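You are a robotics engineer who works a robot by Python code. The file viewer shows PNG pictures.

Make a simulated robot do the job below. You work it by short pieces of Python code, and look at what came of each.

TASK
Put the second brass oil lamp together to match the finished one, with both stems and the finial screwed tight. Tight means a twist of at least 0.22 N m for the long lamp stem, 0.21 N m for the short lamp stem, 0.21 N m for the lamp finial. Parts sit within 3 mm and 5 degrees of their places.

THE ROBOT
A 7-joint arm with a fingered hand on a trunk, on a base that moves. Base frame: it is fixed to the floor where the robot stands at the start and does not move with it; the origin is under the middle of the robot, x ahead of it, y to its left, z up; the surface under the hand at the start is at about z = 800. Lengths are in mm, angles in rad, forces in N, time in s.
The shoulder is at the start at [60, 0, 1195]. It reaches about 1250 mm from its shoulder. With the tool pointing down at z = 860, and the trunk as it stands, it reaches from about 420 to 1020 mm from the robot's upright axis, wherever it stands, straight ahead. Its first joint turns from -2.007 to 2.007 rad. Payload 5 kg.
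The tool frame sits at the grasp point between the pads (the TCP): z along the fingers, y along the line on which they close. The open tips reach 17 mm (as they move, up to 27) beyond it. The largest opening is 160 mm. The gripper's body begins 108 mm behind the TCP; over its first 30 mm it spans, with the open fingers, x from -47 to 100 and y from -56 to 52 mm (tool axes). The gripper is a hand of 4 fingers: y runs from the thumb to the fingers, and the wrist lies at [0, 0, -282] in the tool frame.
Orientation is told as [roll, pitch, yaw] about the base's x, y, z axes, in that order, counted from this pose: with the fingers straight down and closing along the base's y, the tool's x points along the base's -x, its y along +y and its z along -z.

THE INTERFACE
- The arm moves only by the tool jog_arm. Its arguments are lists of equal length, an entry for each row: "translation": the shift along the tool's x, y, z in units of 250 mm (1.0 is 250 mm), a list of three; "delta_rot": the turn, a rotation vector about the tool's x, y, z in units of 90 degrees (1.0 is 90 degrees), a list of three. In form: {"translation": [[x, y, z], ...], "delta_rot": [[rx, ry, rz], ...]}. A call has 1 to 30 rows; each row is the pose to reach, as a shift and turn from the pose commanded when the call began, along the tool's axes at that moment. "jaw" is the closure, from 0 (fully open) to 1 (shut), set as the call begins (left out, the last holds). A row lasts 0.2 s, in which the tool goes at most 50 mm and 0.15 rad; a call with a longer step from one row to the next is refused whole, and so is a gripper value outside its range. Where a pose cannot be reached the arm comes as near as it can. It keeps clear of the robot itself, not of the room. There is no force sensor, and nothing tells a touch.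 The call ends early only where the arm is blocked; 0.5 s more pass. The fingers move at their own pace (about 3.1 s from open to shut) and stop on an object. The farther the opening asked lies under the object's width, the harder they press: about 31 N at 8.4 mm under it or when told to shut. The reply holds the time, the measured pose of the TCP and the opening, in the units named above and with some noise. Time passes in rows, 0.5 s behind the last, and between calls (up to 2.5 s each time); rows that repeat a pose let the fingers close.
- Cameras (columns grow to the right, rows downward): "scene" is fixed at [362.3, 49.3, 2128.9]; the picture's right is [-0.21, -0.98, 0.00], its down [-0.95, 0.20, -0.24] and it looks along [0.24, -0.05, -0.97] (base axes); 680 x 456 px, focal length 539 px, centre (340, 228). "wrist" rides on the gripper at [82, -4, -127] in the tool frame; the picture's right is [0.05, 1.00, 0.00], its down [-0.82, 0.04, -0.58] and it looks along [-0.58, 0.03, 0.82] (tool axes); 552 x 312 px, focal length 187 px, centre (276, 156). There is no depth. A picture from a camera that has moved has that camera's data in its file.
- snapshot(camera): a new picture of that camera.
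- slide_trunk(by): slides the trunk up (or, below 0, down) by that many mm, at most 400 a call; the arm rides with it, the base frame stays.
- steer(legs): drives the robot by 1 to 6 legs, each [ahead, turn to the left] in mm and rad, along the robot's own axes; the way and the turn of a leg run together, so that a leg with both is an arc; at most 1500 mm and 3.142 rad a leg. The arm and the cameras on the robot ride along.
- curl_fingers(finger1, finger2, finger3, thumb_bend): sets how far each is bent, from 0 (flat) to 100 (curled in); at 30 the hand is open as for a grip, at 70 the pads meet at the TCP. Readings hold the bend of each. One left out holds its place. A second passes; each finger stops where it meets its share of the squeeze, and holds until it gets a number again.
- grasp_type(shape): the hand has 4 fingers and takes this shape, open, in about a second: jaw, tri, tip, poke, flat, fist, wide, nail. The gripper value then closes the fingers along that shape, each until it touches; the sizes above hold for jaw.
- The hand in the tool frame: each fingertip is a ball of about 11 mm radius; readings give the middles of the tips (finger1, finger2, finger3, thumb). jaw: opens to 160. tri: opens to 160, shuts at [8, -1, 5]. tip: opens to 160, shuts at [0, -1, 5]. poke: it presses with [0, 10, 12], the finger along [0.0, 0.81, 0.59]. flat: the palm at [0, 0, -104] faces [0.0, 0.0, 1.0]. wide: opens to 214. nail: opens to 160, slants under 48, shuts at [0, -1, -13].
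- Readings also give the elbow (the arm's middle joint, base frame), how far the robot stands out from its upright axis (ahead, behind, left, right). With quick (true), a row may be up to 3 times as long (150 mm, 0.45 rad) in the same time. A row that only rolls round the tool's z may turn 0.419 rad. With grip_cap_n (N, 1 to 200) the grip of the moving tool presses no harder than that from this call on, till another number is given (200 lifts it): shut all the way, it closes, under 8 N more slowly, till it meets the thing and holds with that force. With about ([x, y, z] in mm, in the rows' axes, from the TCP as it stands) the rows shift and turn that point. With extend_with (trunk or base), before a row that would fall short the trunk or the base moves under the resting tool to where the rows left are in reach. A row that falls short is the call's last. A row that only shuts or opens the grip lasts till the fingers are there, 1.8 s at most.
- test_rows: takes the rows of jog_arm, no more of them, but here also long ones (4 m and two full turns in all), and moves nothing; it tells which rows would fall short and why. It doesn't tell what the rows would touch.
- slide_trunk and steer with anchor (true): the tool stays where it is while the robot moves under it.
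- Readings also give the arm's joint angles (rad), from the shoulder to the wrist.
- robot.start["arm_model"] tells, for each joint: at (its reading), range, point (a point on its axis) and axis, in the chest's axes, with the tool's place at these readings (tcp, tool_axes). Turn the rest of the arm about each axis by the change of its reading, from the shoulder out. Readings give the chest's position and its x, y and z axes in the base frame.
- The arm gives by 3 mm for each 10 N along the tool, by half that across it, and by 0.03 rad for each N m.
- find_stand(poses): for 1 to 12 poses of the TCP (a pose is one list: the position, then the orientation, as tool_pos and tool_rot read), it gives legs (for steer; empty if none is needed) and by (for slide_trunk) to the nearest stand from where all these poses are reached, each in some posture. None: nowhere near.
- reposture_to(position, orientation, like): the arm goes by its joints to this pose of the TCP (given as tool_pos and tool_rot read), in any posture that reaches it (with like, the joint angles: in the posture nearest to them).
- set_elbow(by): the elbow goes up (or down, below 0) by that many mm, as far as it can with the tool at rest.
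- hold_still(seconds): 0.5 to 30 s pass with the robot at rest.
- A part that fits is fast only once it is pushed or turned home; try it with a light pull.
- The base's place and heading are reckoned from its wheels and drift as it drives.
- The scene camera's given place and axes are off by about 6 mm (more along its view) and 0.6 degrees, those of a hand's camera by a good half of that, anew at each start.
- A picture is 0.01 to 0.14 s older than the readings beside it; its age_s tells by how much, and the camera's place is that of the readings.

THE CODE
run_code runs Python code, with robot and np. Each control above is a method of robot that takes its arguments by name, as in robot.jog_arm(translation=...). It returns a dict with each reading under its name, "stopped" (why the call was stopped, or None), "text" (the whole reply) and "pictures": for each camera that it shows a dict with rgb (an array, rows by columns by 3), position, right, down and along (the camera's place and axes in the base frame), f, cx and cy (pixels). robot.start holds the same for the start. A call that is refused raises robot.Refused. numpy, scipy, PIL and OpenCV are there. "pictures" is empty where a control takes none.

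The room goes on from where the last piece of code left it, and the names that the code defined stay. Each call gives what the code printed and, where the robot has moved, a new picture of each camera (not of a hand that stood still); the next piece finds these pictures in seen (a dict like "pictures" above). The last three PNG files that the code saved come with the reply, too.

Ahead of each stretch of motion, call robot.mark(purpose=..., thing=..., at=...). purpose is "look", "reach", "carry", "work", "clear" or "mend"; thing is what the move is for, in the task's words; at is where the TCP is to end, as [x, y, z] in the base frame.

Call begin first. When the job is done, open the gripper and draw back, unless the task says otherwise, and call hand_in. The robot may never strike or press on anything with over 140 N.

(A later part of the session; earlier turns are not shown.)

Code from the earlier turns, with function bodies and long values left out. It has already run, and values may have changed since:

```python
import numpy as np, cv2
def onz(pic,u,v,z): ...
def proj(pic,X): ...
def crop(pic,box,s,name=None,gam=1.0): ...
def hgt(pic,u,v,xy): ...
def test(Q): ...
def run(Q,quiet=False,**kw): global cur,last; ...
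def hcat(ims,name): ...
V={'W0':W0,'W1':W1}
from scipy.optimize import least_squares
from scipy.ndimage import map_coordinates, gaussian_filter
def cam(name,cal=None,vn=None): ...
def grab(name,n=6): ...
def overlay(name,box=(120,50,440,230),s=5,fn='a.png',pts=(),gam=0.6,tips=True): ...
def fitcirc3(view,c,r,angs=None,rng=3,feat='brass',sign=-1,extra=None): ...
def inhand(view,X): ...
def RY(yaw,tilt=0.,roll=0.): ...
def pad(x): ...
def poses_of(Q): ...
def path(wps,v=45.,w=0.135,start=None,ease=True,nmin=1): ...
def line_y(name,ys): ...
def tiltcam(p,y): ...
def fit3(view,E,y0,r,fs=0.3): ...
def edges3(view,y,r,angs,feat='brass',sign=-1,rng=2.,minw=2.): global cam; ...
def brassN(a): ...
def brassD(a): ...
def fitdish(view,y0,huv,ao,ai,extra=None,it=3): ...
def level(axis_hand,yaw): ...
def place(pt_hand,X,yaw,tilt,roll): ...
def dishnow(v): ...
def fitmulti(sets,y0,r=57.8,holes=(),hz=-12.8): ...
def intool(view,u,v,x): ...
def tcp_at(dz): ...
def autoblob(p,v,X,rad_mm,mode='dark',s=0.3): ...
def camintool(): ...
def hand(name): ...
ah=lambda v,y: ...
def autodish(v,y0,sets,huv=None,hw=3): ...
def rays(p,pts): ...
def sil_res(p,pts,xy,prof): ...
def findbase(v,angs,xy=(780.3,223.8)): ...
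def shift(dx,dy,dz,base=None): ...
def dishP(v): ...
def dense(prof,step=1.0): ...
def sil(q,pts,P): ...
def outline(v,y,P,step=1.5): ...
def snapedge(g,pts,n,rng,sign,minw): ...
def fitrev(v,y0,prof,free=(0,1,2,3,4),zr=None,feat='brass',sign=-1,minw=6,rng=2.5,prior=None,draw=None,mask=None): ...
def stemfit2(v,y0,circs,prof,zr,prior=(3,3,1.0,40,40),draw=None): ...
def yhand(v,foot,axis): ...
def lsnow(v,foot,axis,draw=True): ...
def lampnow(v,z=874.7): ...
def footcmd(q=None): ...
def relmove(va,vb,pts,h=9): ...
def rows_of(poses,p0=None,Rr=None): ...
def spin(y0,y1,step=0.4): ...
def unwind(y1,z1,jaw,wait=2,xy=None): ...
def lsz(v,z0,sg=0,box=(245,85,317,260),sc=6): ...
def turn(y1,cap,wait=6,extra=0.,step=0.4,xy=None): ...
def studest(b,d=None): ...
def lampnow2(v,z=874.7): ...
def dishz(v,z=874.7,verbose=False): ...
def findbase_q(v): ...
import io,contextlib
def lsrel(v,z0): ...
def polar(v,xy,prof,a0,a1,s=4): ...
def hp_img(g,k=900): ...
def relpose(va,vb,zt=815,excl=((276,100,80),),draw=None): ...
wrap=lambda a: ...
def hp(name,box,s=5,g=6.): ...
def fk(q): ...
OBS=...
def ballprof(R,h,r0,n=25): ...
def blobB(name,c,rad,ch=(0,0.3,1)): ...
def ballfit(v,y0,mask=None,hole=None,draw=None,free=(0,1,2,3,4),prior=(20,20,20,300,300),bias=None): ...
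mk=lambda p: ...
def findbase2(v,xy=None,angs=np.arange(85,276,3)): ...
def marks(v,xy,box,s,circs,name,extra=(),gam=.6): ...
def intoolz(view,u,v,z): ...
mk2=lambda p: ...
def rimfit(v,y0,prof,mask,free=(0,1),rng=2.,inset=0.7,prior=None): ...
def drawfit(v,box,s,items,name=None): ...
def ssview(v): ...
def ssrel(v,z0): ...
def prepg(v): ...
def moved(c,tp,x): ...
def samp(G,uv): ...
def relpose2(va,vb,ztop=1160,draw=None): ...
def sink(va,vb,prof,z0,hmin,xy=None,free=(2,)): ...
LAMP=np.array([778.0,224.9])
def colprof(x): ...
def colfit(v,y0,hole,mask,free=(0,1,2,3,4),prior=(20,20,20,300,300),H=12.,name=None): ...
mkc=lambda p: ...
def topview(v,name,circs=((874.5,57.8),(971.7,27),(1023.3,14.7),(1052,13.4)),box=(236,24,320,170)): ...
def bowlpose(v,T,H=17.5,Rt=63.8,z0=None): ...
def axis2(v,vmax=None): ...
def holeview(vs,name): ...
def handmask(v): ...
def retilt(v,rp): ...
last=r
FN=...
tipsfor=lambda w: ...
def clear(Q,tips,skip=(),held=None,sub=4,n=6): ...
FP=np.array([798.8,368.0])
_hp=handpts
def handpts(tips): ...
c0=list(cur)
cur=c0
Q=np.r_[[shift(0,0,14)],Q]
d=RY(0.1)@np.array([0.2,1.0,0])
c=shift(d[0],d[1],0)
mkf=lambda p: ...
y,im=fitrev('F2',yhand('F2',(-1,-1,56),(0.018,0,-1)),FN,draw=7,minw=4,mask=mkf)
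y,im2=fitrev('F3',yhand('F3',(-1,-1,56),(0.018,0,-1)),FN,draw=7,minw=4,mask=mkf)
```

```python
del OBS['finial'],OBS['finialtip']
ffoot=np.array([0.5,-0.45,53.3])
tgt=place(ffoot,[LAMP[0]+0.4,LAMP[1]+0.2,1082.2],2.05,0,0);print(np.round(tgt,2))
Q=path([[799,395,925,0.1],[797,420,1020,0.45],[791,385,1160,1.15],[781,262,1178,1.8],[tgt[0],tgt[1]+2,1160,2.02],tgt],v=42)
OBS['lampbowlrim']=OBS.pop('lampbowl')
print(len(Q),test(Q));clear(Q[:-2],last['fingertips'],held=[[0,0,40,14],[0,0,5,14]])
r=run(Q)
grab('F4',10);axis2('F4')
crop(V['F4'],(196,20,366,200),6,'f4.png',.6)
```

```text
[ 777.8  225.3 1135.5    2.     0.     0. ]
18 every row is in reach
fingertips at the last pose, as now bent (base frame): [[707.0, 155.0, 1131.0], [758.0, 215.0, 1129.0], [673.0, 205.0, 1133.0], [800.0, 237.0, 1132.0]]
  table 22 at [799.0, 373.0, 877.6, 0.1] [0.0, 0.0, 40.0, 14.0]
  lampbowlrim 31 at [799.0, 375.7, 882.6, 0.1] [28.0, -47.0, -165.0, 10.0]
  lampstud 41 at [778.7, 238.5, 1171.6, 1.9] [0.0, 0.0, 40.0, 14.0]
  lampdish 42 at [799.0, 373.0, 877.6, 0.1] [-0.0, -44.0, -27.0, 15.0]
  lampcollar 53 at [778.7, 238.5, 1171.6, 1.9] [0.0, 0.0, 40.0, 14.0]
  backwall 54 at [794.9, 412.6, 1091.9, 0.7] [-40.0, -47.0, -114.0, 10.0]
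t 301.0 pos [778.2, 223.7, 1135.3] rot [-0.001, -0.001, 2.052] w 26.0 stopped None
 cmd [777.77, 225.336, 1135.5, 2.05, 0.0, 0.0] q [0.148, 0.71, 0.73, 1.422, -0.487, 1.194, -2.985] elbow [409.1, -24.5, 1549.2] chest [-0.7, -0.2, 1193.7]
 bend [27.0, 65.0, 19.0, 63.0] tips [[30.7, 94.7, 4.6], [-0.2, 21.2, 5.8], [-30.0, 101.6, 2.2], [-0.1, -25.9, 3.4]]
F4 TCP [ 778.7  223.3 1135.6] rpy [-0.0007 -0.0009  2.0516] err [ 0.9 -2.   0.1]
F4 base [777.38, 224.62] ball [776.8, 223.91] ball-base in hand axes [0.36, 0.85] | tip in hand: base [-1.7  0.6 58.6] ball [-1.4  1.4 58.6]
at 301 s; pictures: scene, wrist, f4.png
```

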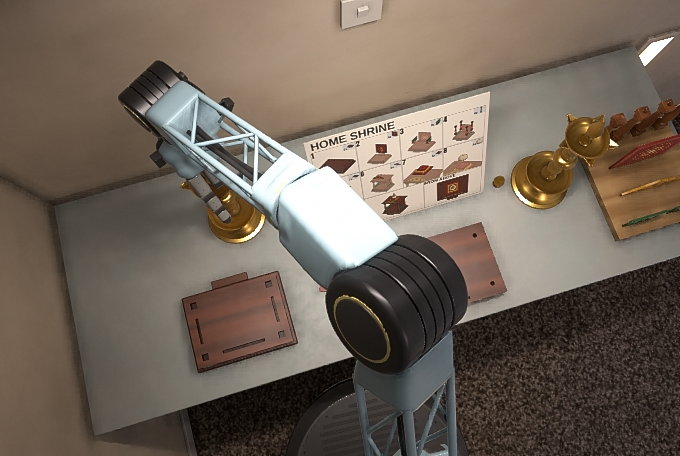

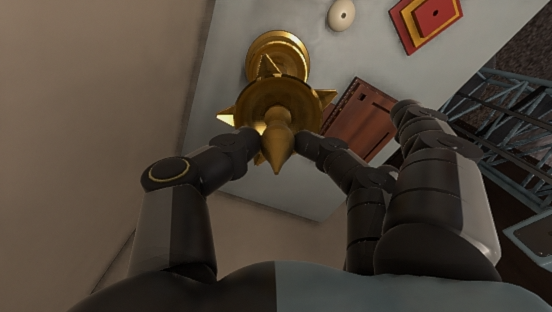

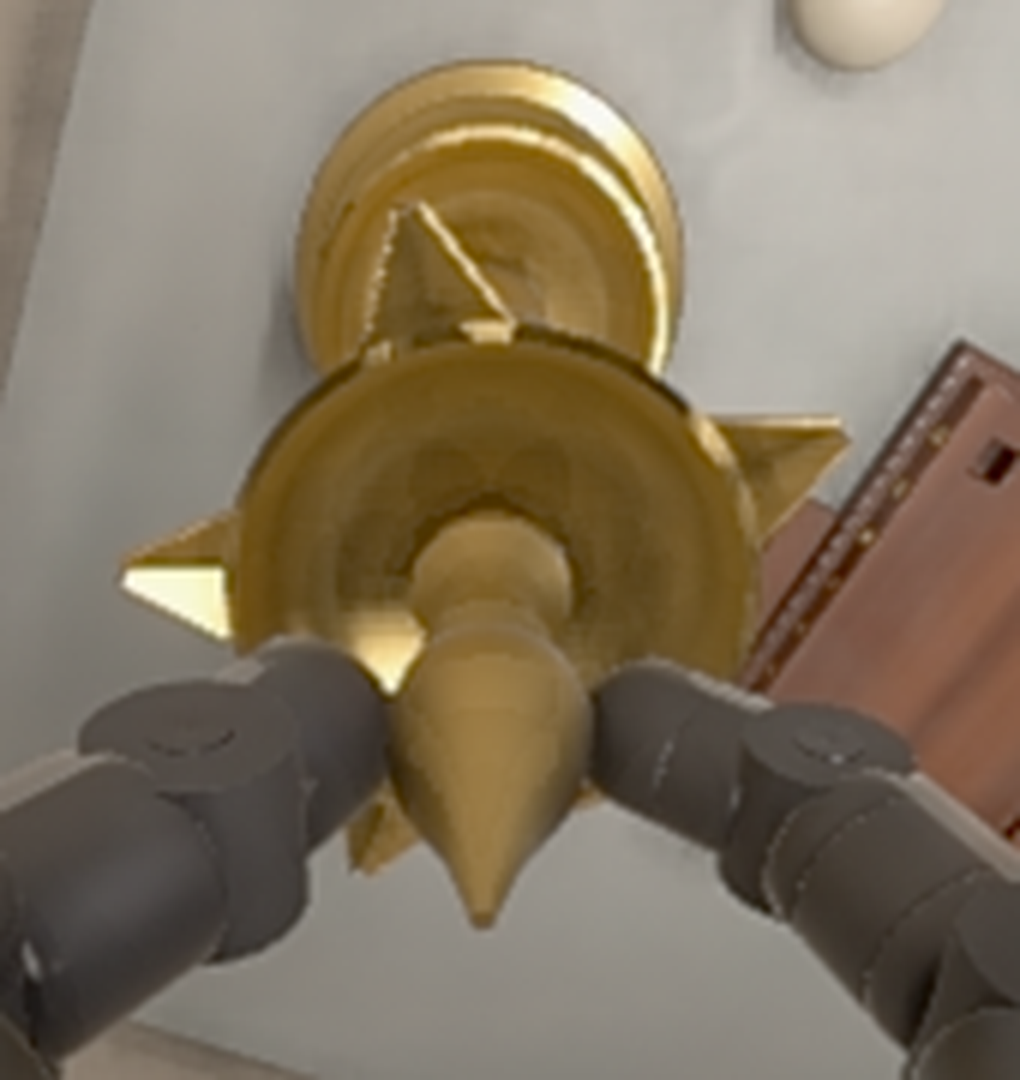

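```python
def bowlon(v,T=None,x0=None,angs=None,zfix=None,draw=None):
    c=cam(v);x=np.array([*LAMP,1083,23.]) if x0 is None else np.array(x0,float)
    def tips(x):
        an=np.radians(x[3]+72*np.arange(5));return np.c_[x[0]+63.8*np.cos(an),x[1]+63.8*np.sin(an),np.full(5,x[2])]
    if T is not None:
        T=np.array(T,float);idx=[np.linalg.norm(proj(c,tips(x))-t,axis=1).argmin() for t in T]
        s=least_squares(lambda x:np.r_[(proj(c,tips(x))[idx]-T).ravel(),0 if zfix is None else 10*(x[2]-zfix)],x);x=s.x
        print(v,'spouts',x.round(2).tolist(),'rms %.2f'%np.sqrt(np.mean(s.fun**2)),'in hand',inhand(v,x[:3]).round(2).tolist())
    return x
T=np.array([(408,205),(846,428),(355,868),(123,570)])/6+(196,20)-.5
x4=bowlon('F4',T);bowlon('F4',T,zfix=1083)
T12=np.array([(1512,70),(1712,487),(1408,735),(1037,643),(966,232)]);T12=(T12-(900,0))/5+(196,50)-.5
x12=bowlon('Z12',T12)
tipz=onz(cam('Z12'),196+(1324-900)/5-.5,50+447/5-.5,x12[2]-6.5);print('stud tip',tipz,'offset from bowl centre',tipz[:2]-x12[:2])
yf,Ef=rimfit('F4',yhand('F4',ffoot,(0,0,-1)),FN,lambda p,n:(p[:,1]<121),inset=0.0)
y=fitrev('F4',yhand('F4',(-1,-1,56),(0.018,0,-1)),FN,minw=4,mask=lambda p:p[:,1]>153)
im=marks('F4',x4[:2],(226,60,336,140),10,[(x4[2],45.5),(hand('F4')[0][2]-53.3+1.5,14.2)],'f4.png')
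```

```text
F4 spouts [778.13, 224.91, 1085.48, 23.09] rms 0.32 in hand [-1.64, -0.22, 50.09]
F4 spouts [777.87, 225.51, 1083.01, 23.09] rms 0.60 in hand [-2.29, -0.26, 52.56]
Z12 spouts [777.97, 224.88, 1086.32, 23.13] rms 0.23 in hand [1.66, 2.13, -1.9]
stud tip [ 776.4  224.4 1079.8] offset from bowl centre [-1.5 -0.5]
F4 rim fit [778.48, 224.76, 1082.27] 39 med 0.18
F4 foot [ 781.9   218.37 1076.24] tilt [-84. -29.] n 25 med 0.17 mean 0.01 | hand foot [ 5.91 -0.53 59.33] axis [ -88.  -14. -996.]
at 301 s; pictures: f4.png
```

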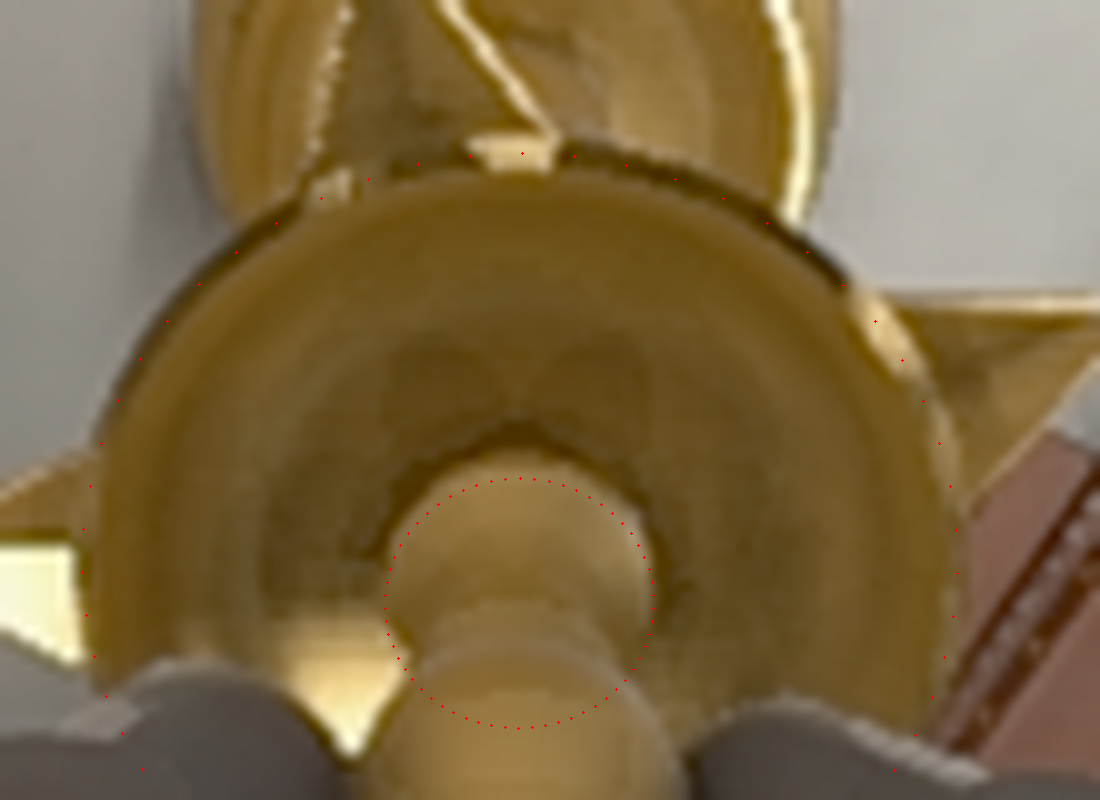

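```python
r=run([shift(-0.9,1.5,-1.2),shift(-0.9,1.5,-2.5)])
def track(va,vb,pts,w=6):
    g=lambda v:cv2.resize(np.clip(V[v]['rgb'].mean(2),0,255).astype(np.float32),None,fx=4,fy=4,interpolation=cv2.INTER_CUBIC)
    A_,B_=g(va),g(vb);out=[]
    for p in pts:
        x_,y_=np.round((np.array(p)+.5)*4-.5).astype(int);t=A_[y_-4*w:y_+4*w+1,x_-4*w:x_+4*w+1];S=32;b=B_[y_-4*w-S:y_+4*w+1+S,x_-4*w-S:x_+4*w+1+S]
        m=cv2.matchTemplate(b,t,cv2.TM_CCOEFF_NORMED);j,i=np.unravel_index(m.argmax(),m.shape);out.append(np.array(p)+np.array([i-S,j-S])/4)
    return np.array(out)
def fview(v,ref='F4',Tref=None):
    grab(v,10);axis2(v);Tn=track(ref,v,(TF4 if Tref is None else Tref)[[0,1,3]],4)
    tp,R=hand(v);x=bowlon(v,Tn);x2=bowlon(v,Tn,zfix=1085.5)
    marks(v,x[:2],(226,60,336,180),8,[(x[2],45.5),(tp[2]-53.3,14.4)],'f4.png');return Tn
TF4=T.copy();bowlon('F4',TF4[[0,1,3]])
T5=fview('F5')
```

```text
t 301.7 pos [775.9, 226.5, 1132.0] rot [0.002, -0.002, 2.048] w 26.0 stopped None
 cmd [776.87, 226.836, 1133.0, 2.05, 0.0, 0.0] q [0.147, 0.712, 0.73, 1.426, -0.487, 1.19, -2.978] elbow [412.4, -23.4, 1552.3] chest [-0.6, -0.2, 1193.7]
 bend [27.0, 65.0, 19.0, 63.0] tips [[30.7, 94.7, 4.6], [-0.2, 21.2, 5.8], [-30.0, 101.6, 2.2], [-0.1, -25.9, 3.4]]
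F4 spouts [777.87, 224.74, 1085.86, 23.39] rms 0.01 in hand [-1.6, 0.09, 49.71]
F5 TCP [ 777.2  226.9 1130.7] rpy [ 0.0013 -0.0025  2.0495] err [ 0.3  0.  -2.3]
F5 base [777.6, 225.68] ball [778.77, 225.19] ball-base in hand axes [0.96, -0.81] | tip in hand: base [ 1.4  0.1 53.7] ball [ 2.3 -0.7 53.7]
F5 spouts [778.18, 226.12, 1082.65, 23.69] rms 0.25 in hand [1.22, -0.58, 48.06]
F5 spouts [778.42, 225.63, 1085.49, 23.68] rms 0.62 in hand [1.76, -0.57, 45.21]
at 302 s; pictures: scene, wrist, f4.png
```

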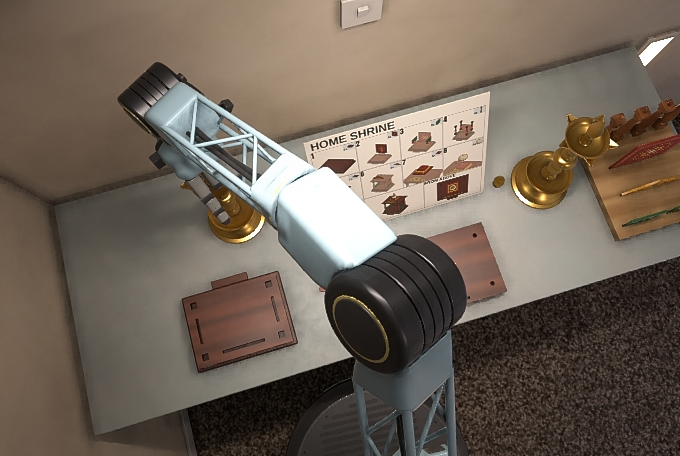

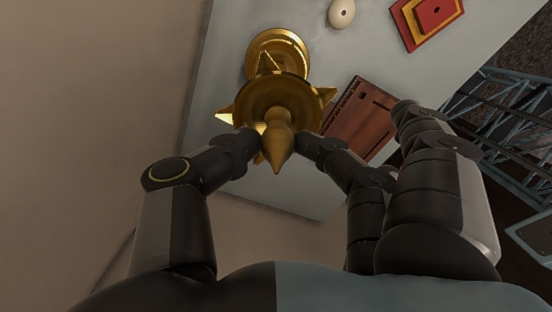

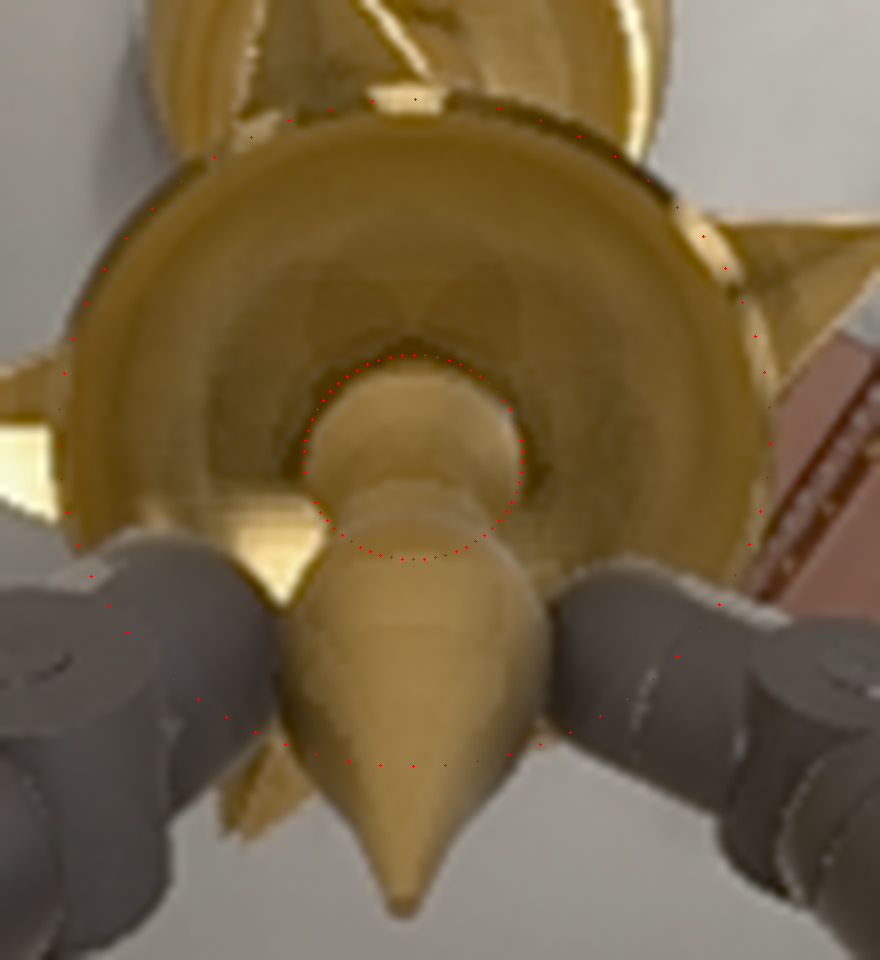

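```python
b_=shift(0.15,-0.35,0)
r=run([shift(0,0,z,b_) for z in(-2,-4,-6)])
T6=fview('F6','F5',np.r_[T5[:2],[[0,0]],T5[2:]])
print(track('F5','F6',[(276.5,172),(277,106.5)],4))
```

```text
t 302.5 pos [776.4, 224.7, 1126.5] rot [0.003, -0.002, 2.048] w 25.6 stopped None
 cmd [777.02, 226.486, 1127.0, 2.05, 0.0, 0.0] q [0.147, 0.717, 0.726, 1.431, -0.489, 1.182, -2.976] elbow [415.0, -25.0, 1548.7] chest [-0.6, -0.3, 1193.7]
 bend [27.0, 65.0, 19.0, 63.0] tips [[30.7, 94.7, 4.6], [-0.2, 22.5, 6.2], [-30.0, 101.6, 2.2], [0.4, -25.7, 2.8]]
F6 TCP [ 777.3  224.3 1127.3] rpy [ 0.0028 -0.0019  2.0498] err [ 0.3 -2.2  0.3]
F6 base [777.79, 223.25] ball [778.09, 222.46] ball-base in hand axes [0.84, 0.1] | tip in hand: base [ 1.2 -0.1 50.3] ball [ 2.1  0.  50.3]
F6 spouts [778.52, 224.12, 1083.77, 23.53] rms 0.24 in hand [0.77, -1.09, 43.5]
F6 spouts [778.67, 223.81, 1085.49, 23.53] rms 0.43 in hand [1.11, -1.07, 41.77]
[[276.5 172. ]
 [277.  106.5]]
at 303 s; pictures: scene, wrist, f4.png
```

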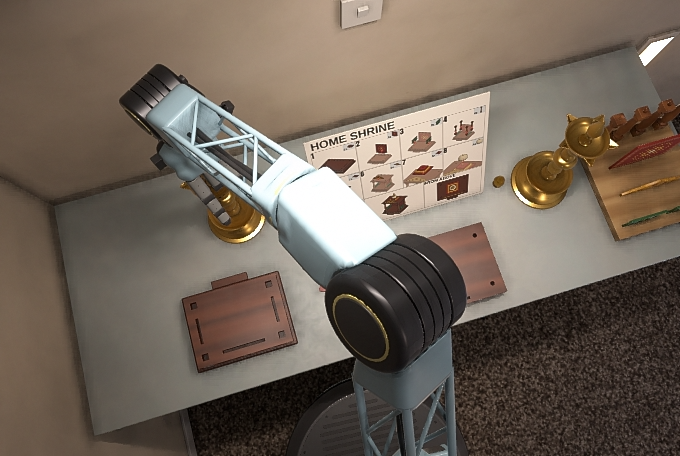

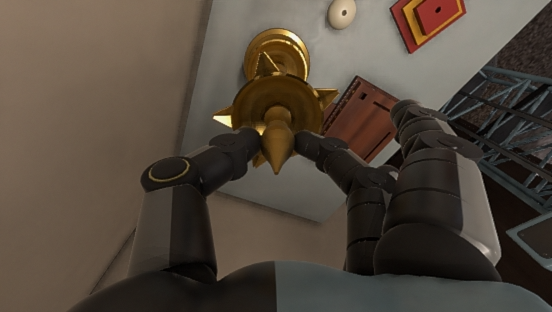

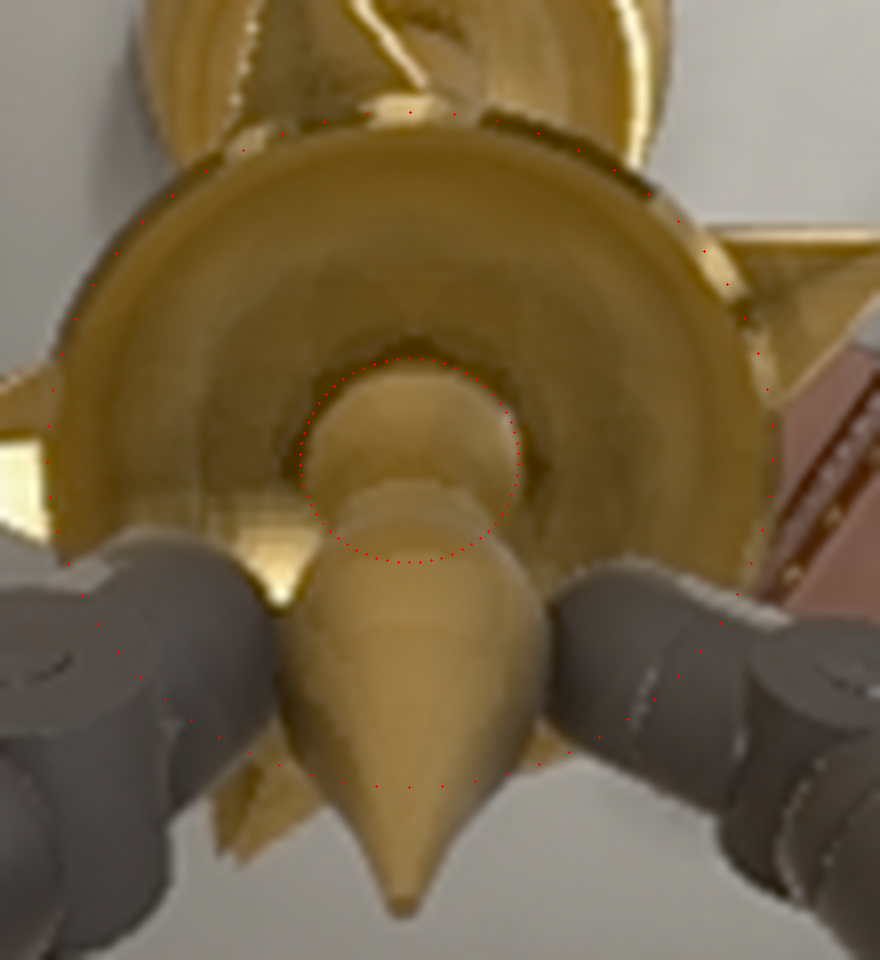

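```python
robot.mark(purpose="work",thing="lamp finial",at=[778,225.2,1124])
bul=np.array([0.8,-0.9,4.0]);B0=np.array(cur[:3])+RY(*cur[3:])@bul;print(B0)
AX=np.array([778.0,225.2]);PITCH=1.1
y0=cur[3];ys_=np.r_[y0,spin(y0,-4.4)];Q=[]
for k,yw in enumerate(ys_):
    m=min(1,(k+1)/8)
    X=np.r_[B0[:2]*(1-m)+AX*m,B0[2]-2.0*min(1,(k+1)/2)-PITCH*(y0-yw)/(2*np.pi)]
    Q.append(place(bul,X,yw,0,0))
r=run(Q)
grab('F7',8)
hcat([crop(V[v],(216,40,346,185),6,None,.6) for v in('F6','F7')],'f4.png')
```

```text
[ 778.2  226.2 1123. ]
t 307.0 pos [776.2, 224.7, 1125.2] rot [-0.005, -0.002, 1.879] w 26.2 stopped None
 cmd [776.898, 225.685, 1123.871, -4.4, 0.0, 0.0] q [-0.756, 0.714, -0.724, 1.442, 0.494, 1.168, 2.794] elbow [336.5, 219.6, 1547.4] chest [-1.1, 0.3, 1194.1]
 bend [27.0, 65.0, 19.0, 63.0] tips [[30.7, 94.7, 4.6], [0.1, 21.2, 5.8], [-30.0, 101.6, 2.2], [-0.2, -25.9, 3.0]]
F7 TCP [ 776.5  223.5 1124.6] rpy [-0.0048 -0.0019  1.8797] err [-0.4 -2.2  0.8]
at 307 s; pictures: scene, wrist, f4.png
```

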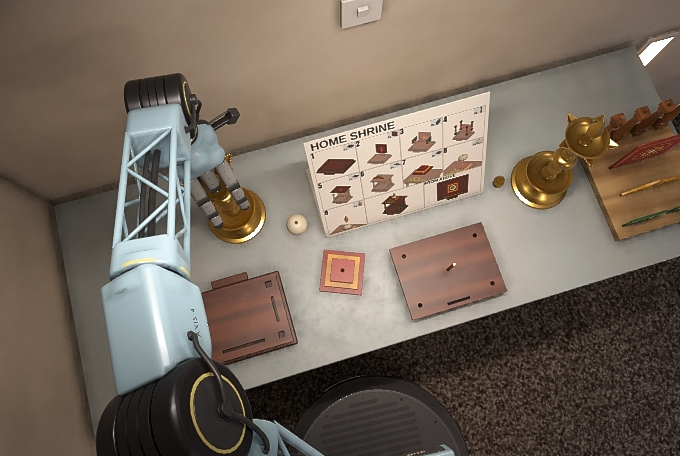

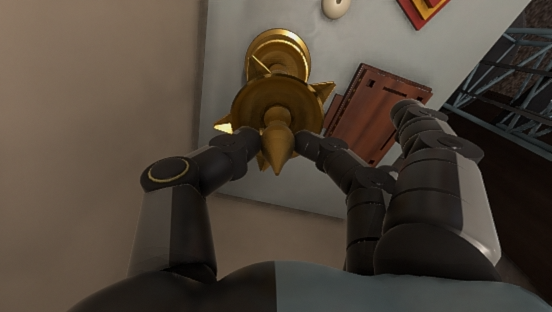

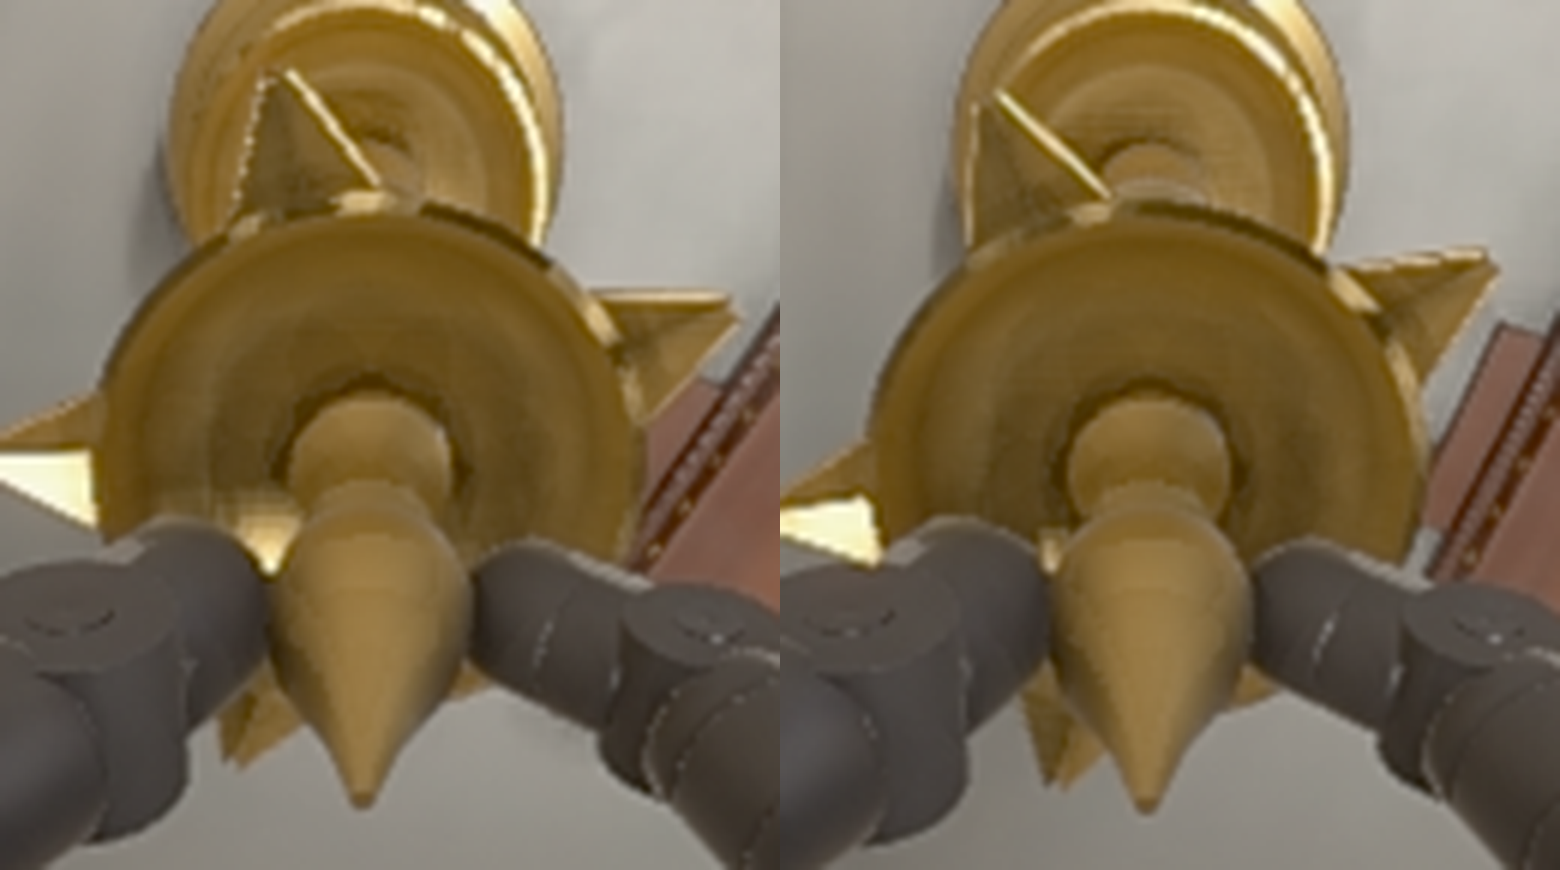

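```python
AX=np.array([778.0,225.3])
r=unwind(2.05,1125.6,0.73)
grab('F8',8)
_hm2=handmask
def handmask(v):
    m=_hm2(v)
    if v[0]=='F':cv2.fillPoly(m,[np.array([(205,110),(235,85),(245,48),(275,48),(345,78),(345,130),(205,140)])],1)
    return m
r=turn(-4.4,10,wait=5,extra=0.5)
grab('F9',8)
sink('F7','F9',FN,1070,60)
hcat([crop(V[v],(216,40,346,185),5,None,.6) for v in('F7','F8','F9')],'f4.png')
```

```text
t 312.8 pos [778.8, 224.1, 1124.9] rot [0.005, 0.0, 2.052] w 44.8 stopped None
 cmd [778.0, 225.3, 1125.6, 2.05, 0.0, 0.0] q [0.141, 0.719, 0.717, 1.429, -0.489, 1.18, -2.981] elbow [411.8, -20.5, 1548.1] chest [-0.4, -0.2, 1194.2]
 bend [2.0, 59.0, 2.0, 59.0] tips [[30.5, 125.0, -15.0], [0.3, 31.7, 6.4], [-29.9, 124.2, -14.3], [-0.1, -35.4, 4.4]]
F8 TCP [ 779.4  224.  1124.3] rpy [0.0053 0.0005 2.0509] err [ 1.4 -1.3 -1.3]
t 319.2 pos [777.0, 223.9, 1123.5] rot [0.003, -0.005, 1.877] w 25.2 stopped None
 cmd [778.0, 225.3, 1123.971, -4.4, 0.0, 0.0] q [-0.745, 0.717, -0.712, 1.435, 0.49, 1.173, 2.798] elbow [338.4, 217.3, 1549.4] chest [0.8, -0.4, 1195.7]
 bend [26.0, 65.0, 27.0, 63.0] tips [[30.0, 96.5, 4.7], [-0.3, 22.1, 5.9], [-30.1, 94.8, 3.3], [-0.2, -24.1, 4.0]]
F9 TCP [ 777.9  222.8 1123.6] rpy [ 0.0027 -0.0042  1.8791] err [-0.1 -2.5 -0.4]
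F7 -> F9 mm [ 0.41 -0.5  -1.75] mrad [ -1.25   6.66 -11.27] (readings [ 1.44 -0.7  -1.08 -0.12  7.91 -0.6 ] ) n 6947 rms 0.010
base in F7 [777.12, 222.81] 61 med 0.44 free z [777.38, 222.81, -6.76]
foot z [[1069.19, 0.01, -0.75], [1070.76, 0.65, -0.25]] sank -1.58
at 319 s; pictures: scene, wrist, f4.png
```

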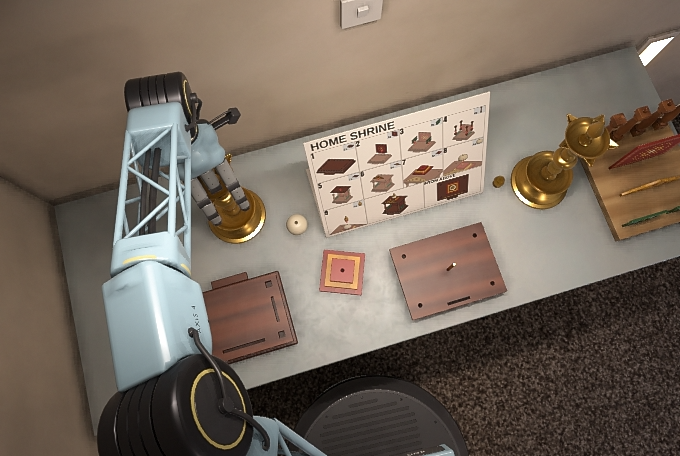

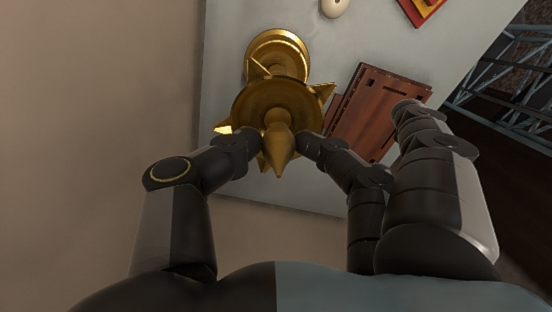

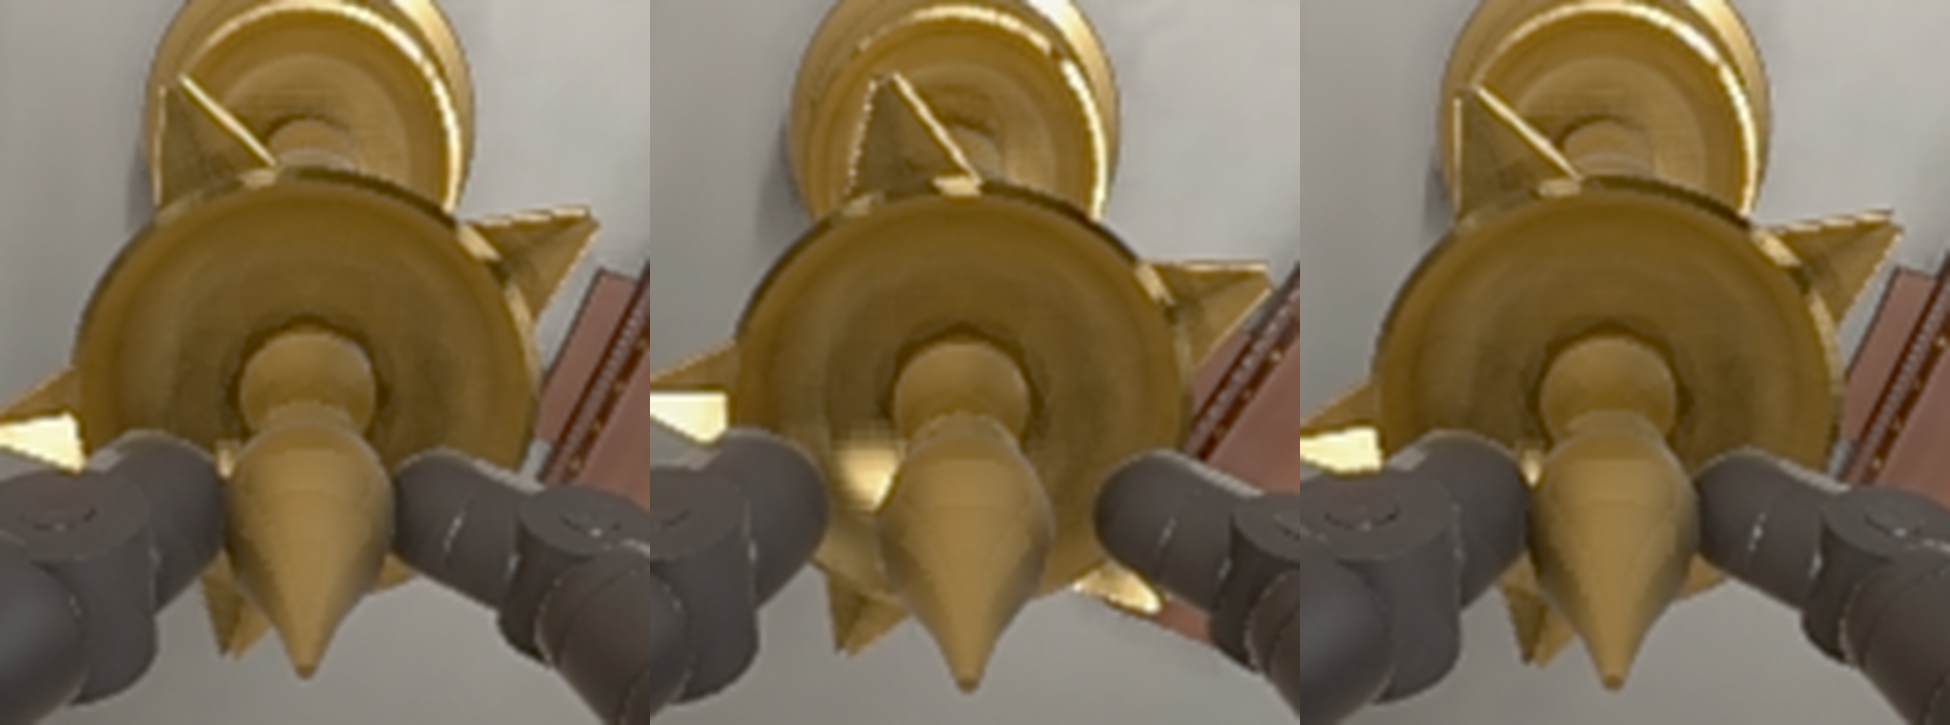

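```python
r=unwind(2.05,cur[2]+0.6,0.73)
grab('F10',8)
def tippx(v):
    g=brassD(V[v]['rgb']);sub=g[160:186,268:290];th=(sub.max()+np.median(g[184:188,268:290]))/2
    m=cv2.resize(sub.astype(np.float32),None,fx=8,fy=8,interpolation=cv2.INTER_CUBIC)>th;rows=np.nonzero(m[:,40:136].any(1))[0];j=rows.max()
    return np.array([268+(np.nonzero(m[j-12])[0].mean()+.5)/8-.5,160+(j+.5)/8-.5])
def fheight(v,ref,Tref):
    Tn=track(ref,v,Tref,4);x=bowlon(v,Tn);t=tippx(v);X=hgt(cam(v),*t,x[:2]);print(v,'tip px',t.round(2).tolist(),'tip above spouts %.2f'%(X[2]-x[2]),'lateral %.2f'%np.hypot(*(X[:2]-x[:2])));return Tn
T8=np.array([(885,75),(1268,278),(1160,608),(845,655),(650,395)])
T8=(T8-(650,0))/5+(216,40)-.5
T8[4]=proj(cam('F8'),[778+63.8*np.cos(np.radians(23)),224.9+63.8*np.sin(np.radians(23)),1085])
print(T8);crop(V['F8'],(196,40,366,200),6,'f4.png',.6)
sink('F8','F10',FN,1070,60)
```

```text
t 325.0 pos [777.6, 223.7, 1124.5] rot [0.005, 0.004, 2.053] w 43.8 stopped None
 cmd [778.0, 225.3, 1124.571, 2.05, 0.0, 0.0] q [0.147, 0.723, 0.726, 1.429, -0.497, 1.182, -2.976] elbow [414.2, -23.1, 1545.7] chest [1.2, -0.4, 1195.3]
 bend [2.0, 59.0, 3.0, 59.0] tips [[30.4, 123.3, -13.3], [0.2, 32.8, 5.3], [-29.5, 121.9, -12.3], [0.2, -34.0, 4.0]]
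F10 TCP [ 779.1  223.8 1122.1] rpy [0.0057 0.0024 2.0522] err [ 1.1 -1.5 -2.4]
[[262.5  54.5]
 [339.1  95.1]
 [317.5 161.1]
 [254.5 170.5]
 [213.6 118.4]]
F8 -> F10 mm [ 0.17 -0.03 -1.16] mrad [-0.59 -0.74 -1.44] (readings [-0.31 -0.2  -2.16 -1.88 -0.61  1.32] ) n 7862 rms 0.006
base in F8 [778.13, 224.79] 60 med 0.36 free z [778.24, 224.79, -4.74]
foot z [[1069.26, 0.03, -0.7], [1069.34, 0.44, -0.41]] sank -0.08
at 325 s; pictures: scene, wrist, f4.png
```

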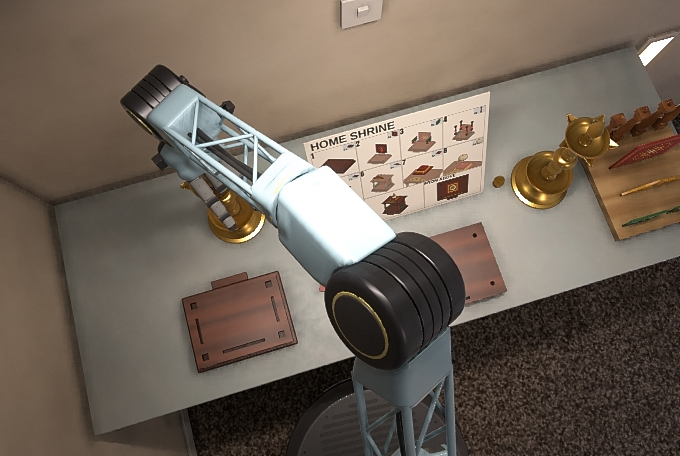

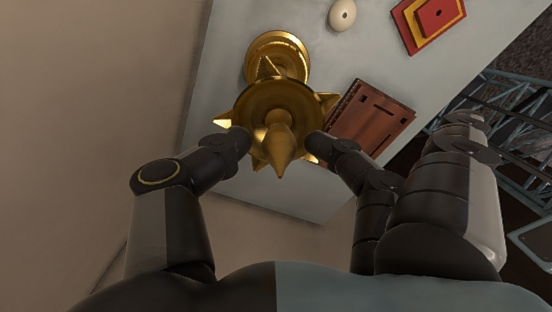

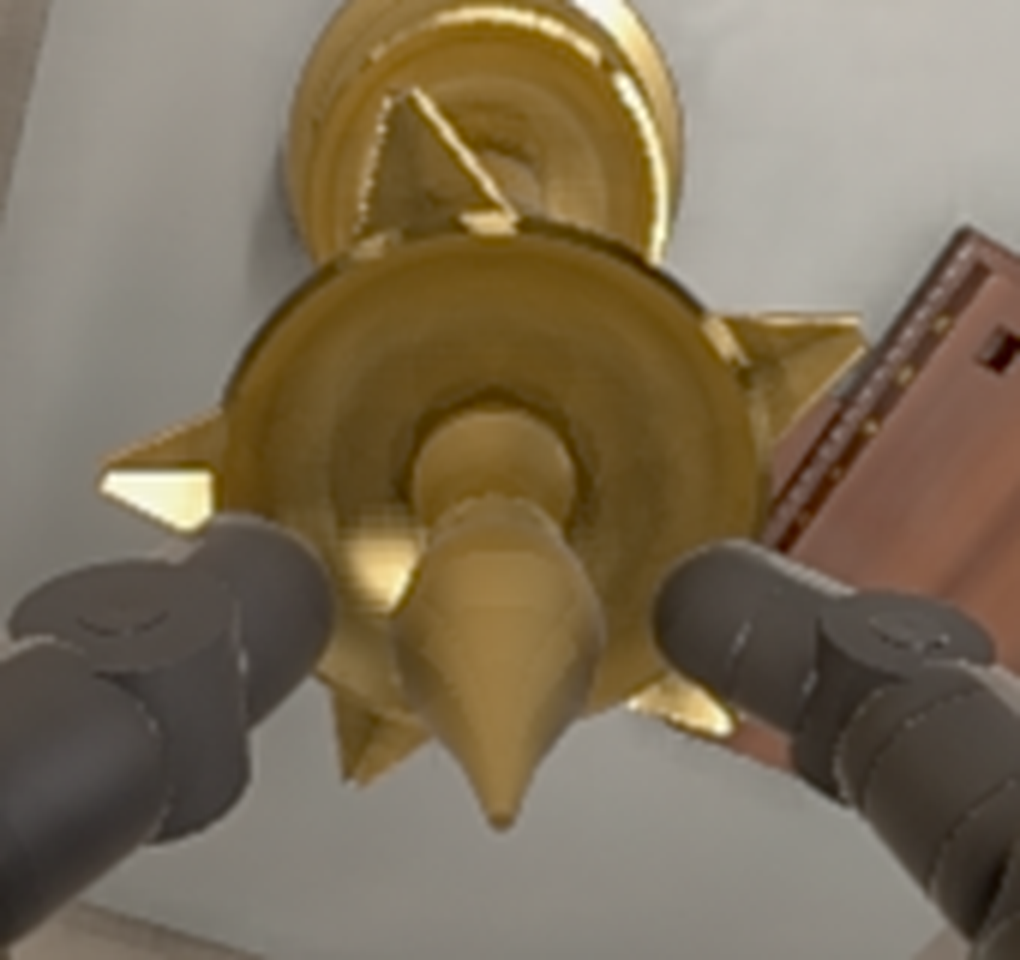

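```python
def track2(va,vb,p,w=5,ch='brass'):
    g=lambda v:(brassD(V[v]['rgb']) if ch=='brass' else V[v]['rgb'].mean(2))
    A_,B_=g(va),g(vb);o=np.mgrid[-w:w+.1:.5,-w:w+.1:.5].reshape(2,-1).T+p
    sm=lambda G,u:map_coordinates(G,[u[:,1],u[:,0]],order=3)
    a=sm(A_,o);best=None
    for d0 in([0,0],[0,2],[0,-2]):
        s=least_squares(lambda x:sm(B_,o+x[:2])*x[2]+x[3]-a,[*d0,1,0],diff_step=None,x_scale=[1,1,.1,5],jac=lambda x:np.stack([(sm(B_,o+x[:2]+e)-sm(B_,o+x[:2]-e))*x[2]/.2 for e in np.eye(2)*.1]+[sm(B_,o+x[:2]),np.ones(len(o))],1))
        if best is None or s.cost<best.cost:best=s
    return np.array(p)+best.x[:2]
def fsink(va,vb):
    x,cb=relpose2(va,vb);ta=tippx(va);tb=track2(va,vb,ta-(0,2))+(0,2);ca=cam(va)
    with contextlib.redirect_stdout(io.StringIO()):b=findbase2(va)
    Xa,Xb=hgt(ca,*ta,b),hgt(cb,*tb,b);print('tip px',ta.round(2).tolist(),tb.round(2).tolist(),'z %.2f -> %.2f sank %.2f'%(Xa[2],Xb[2],Xa[2]-Xb[2]))
fsink('F8','F10')
hcat([crop(V[v],(236,90,326,185),8,None,.6) for v in('F8','F10')],'f4.png')
```

```text
F8 -> F10 mm [ 0.17 -0.03 -1.16] mrad [-0.59 -0.74 -1.44] (readings [-0.31 -0.2  -2.16 -1.88 -0.61  1.32] ) n 7862 rms 0.006
tip px [279.0, 176.19] [279.49, 176.35] z 1161.36 -> 1160.28 sank 1.07
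at 325 s; pictures: f4.png
```

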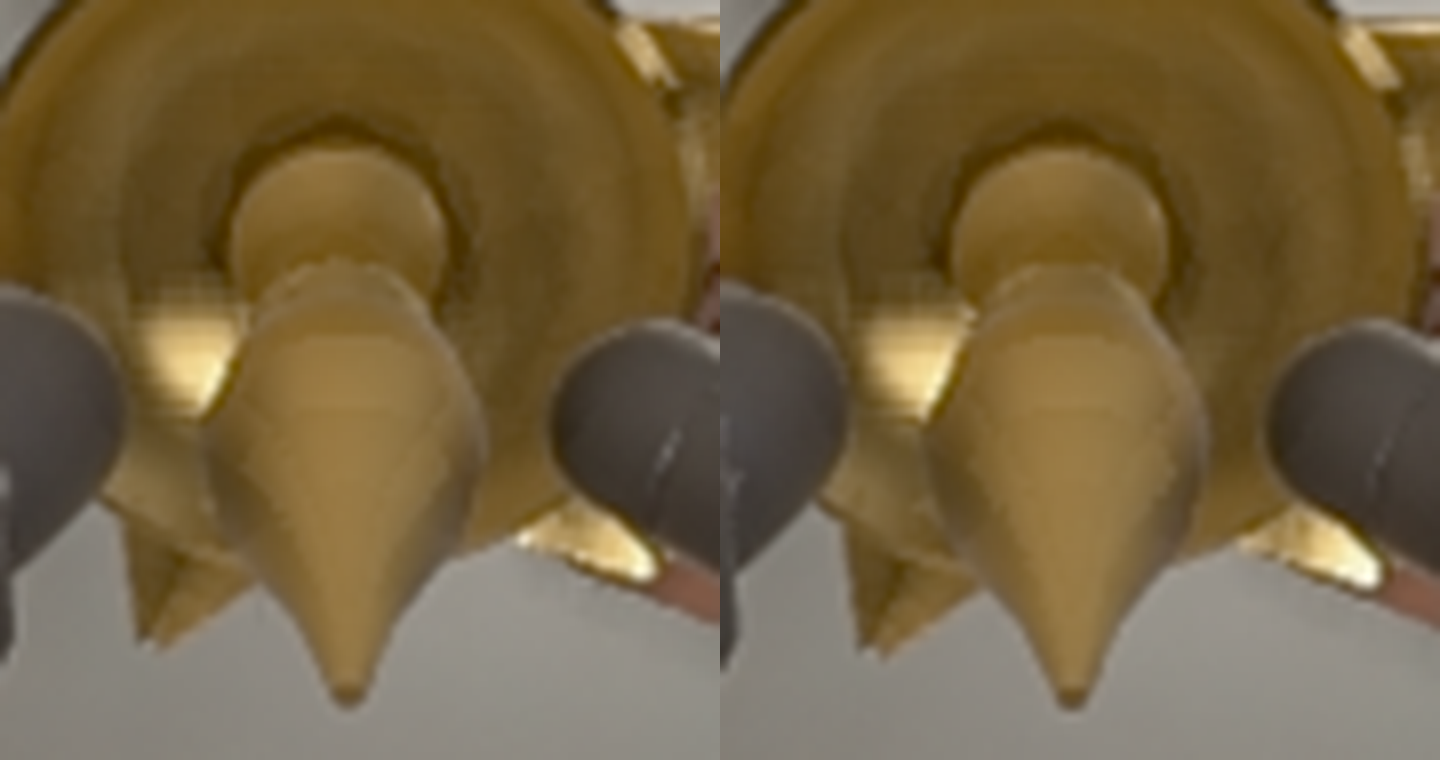

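```python
AX=np.array([777.6,226.3]);PITCH=1.0
r=turn(-4.4,10,wait=5,extra=0.5)
grab('F11',6);print('yaw lag',wrap(r['tool_rot'][2]-cur[3]),tippx('F11'))
r=unwind(2.05,cur[2]+0.5,0.73)
grab('F12',8);fsink('F10','F12')
hcat([crop(V[v],(216,40,346,185),5,None,.6) for v in('F9','F11','F12')],'f4.png')
```

```text
t 330.4 pos [778.6, 225.4, 1122.3] rot [0.0, 0.001, 1.88] w 26.3 stopped None
 cmd [777.6, 226.3, 1123.044, -4.4, 0.0, 0.0] q [-0.756, 0.721, -0.726, 1.435, 0.496, 1.173, 2.793] elbow [336.6, 220.6, 1549.6] chest [0.9, -0.2, 1195.5]
 bend [27.0, 64.0, 26.0, 64.0] tips [[30.1, 95.2, 4.2], [-0.1, 23.9, 5.6], [-29.8, 95.4, 4.4], [0.7, -23.8, 3.5]]
F11 TCP [ 778.6  224.3 1122.5] rpy [0.0002 0.0008 1.8811] err [ 1.  -2.  -0.5]
yaw lag -0.003185307179585095 [279.  174.7]
t 336.4 pos [778.5, 227.2, 1123.1] rot [-0.001, 0.005, 2.055] w 42.9 stopped None
 cmd [777.6, 226.3, 1123.544, 2.05, 0.0, 0.0] q [0.14, 0.719, 0.719, 1.436, -0.496, 1.169, -2.976] elbow [416.2, -17.8, 1549.5] chest [1.0, -0.4, 1195.8]
 bend [3.0, 59.0, 2.0, 59.0] tips [[30.7, 122.6, -11.9], [0.2, 31.8, 5.9], [-29.7, 125.1, -14.8], [0.5, -34.2, 3.6]]
F12 TCP [ 778.8  225.4 1123. ] rpy [-0.0007  0.0056  2.0552] err [ 1.2 -0.9 -0.5]
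F10 -> F12 mm [-1.26  2.28 -0.35] mrad [-0.23 -6.36  3.56] (readings [-0.31  1.59  0.91  0.11 -7.1   3.06] ) n 7959 rms 0.010
tip px [279.44, 176.44] [279.23, 172.58] z 1160.01 -> 1158.95 sank 1.05
at 336 s; pictures: scene, wrist, f4.png
```

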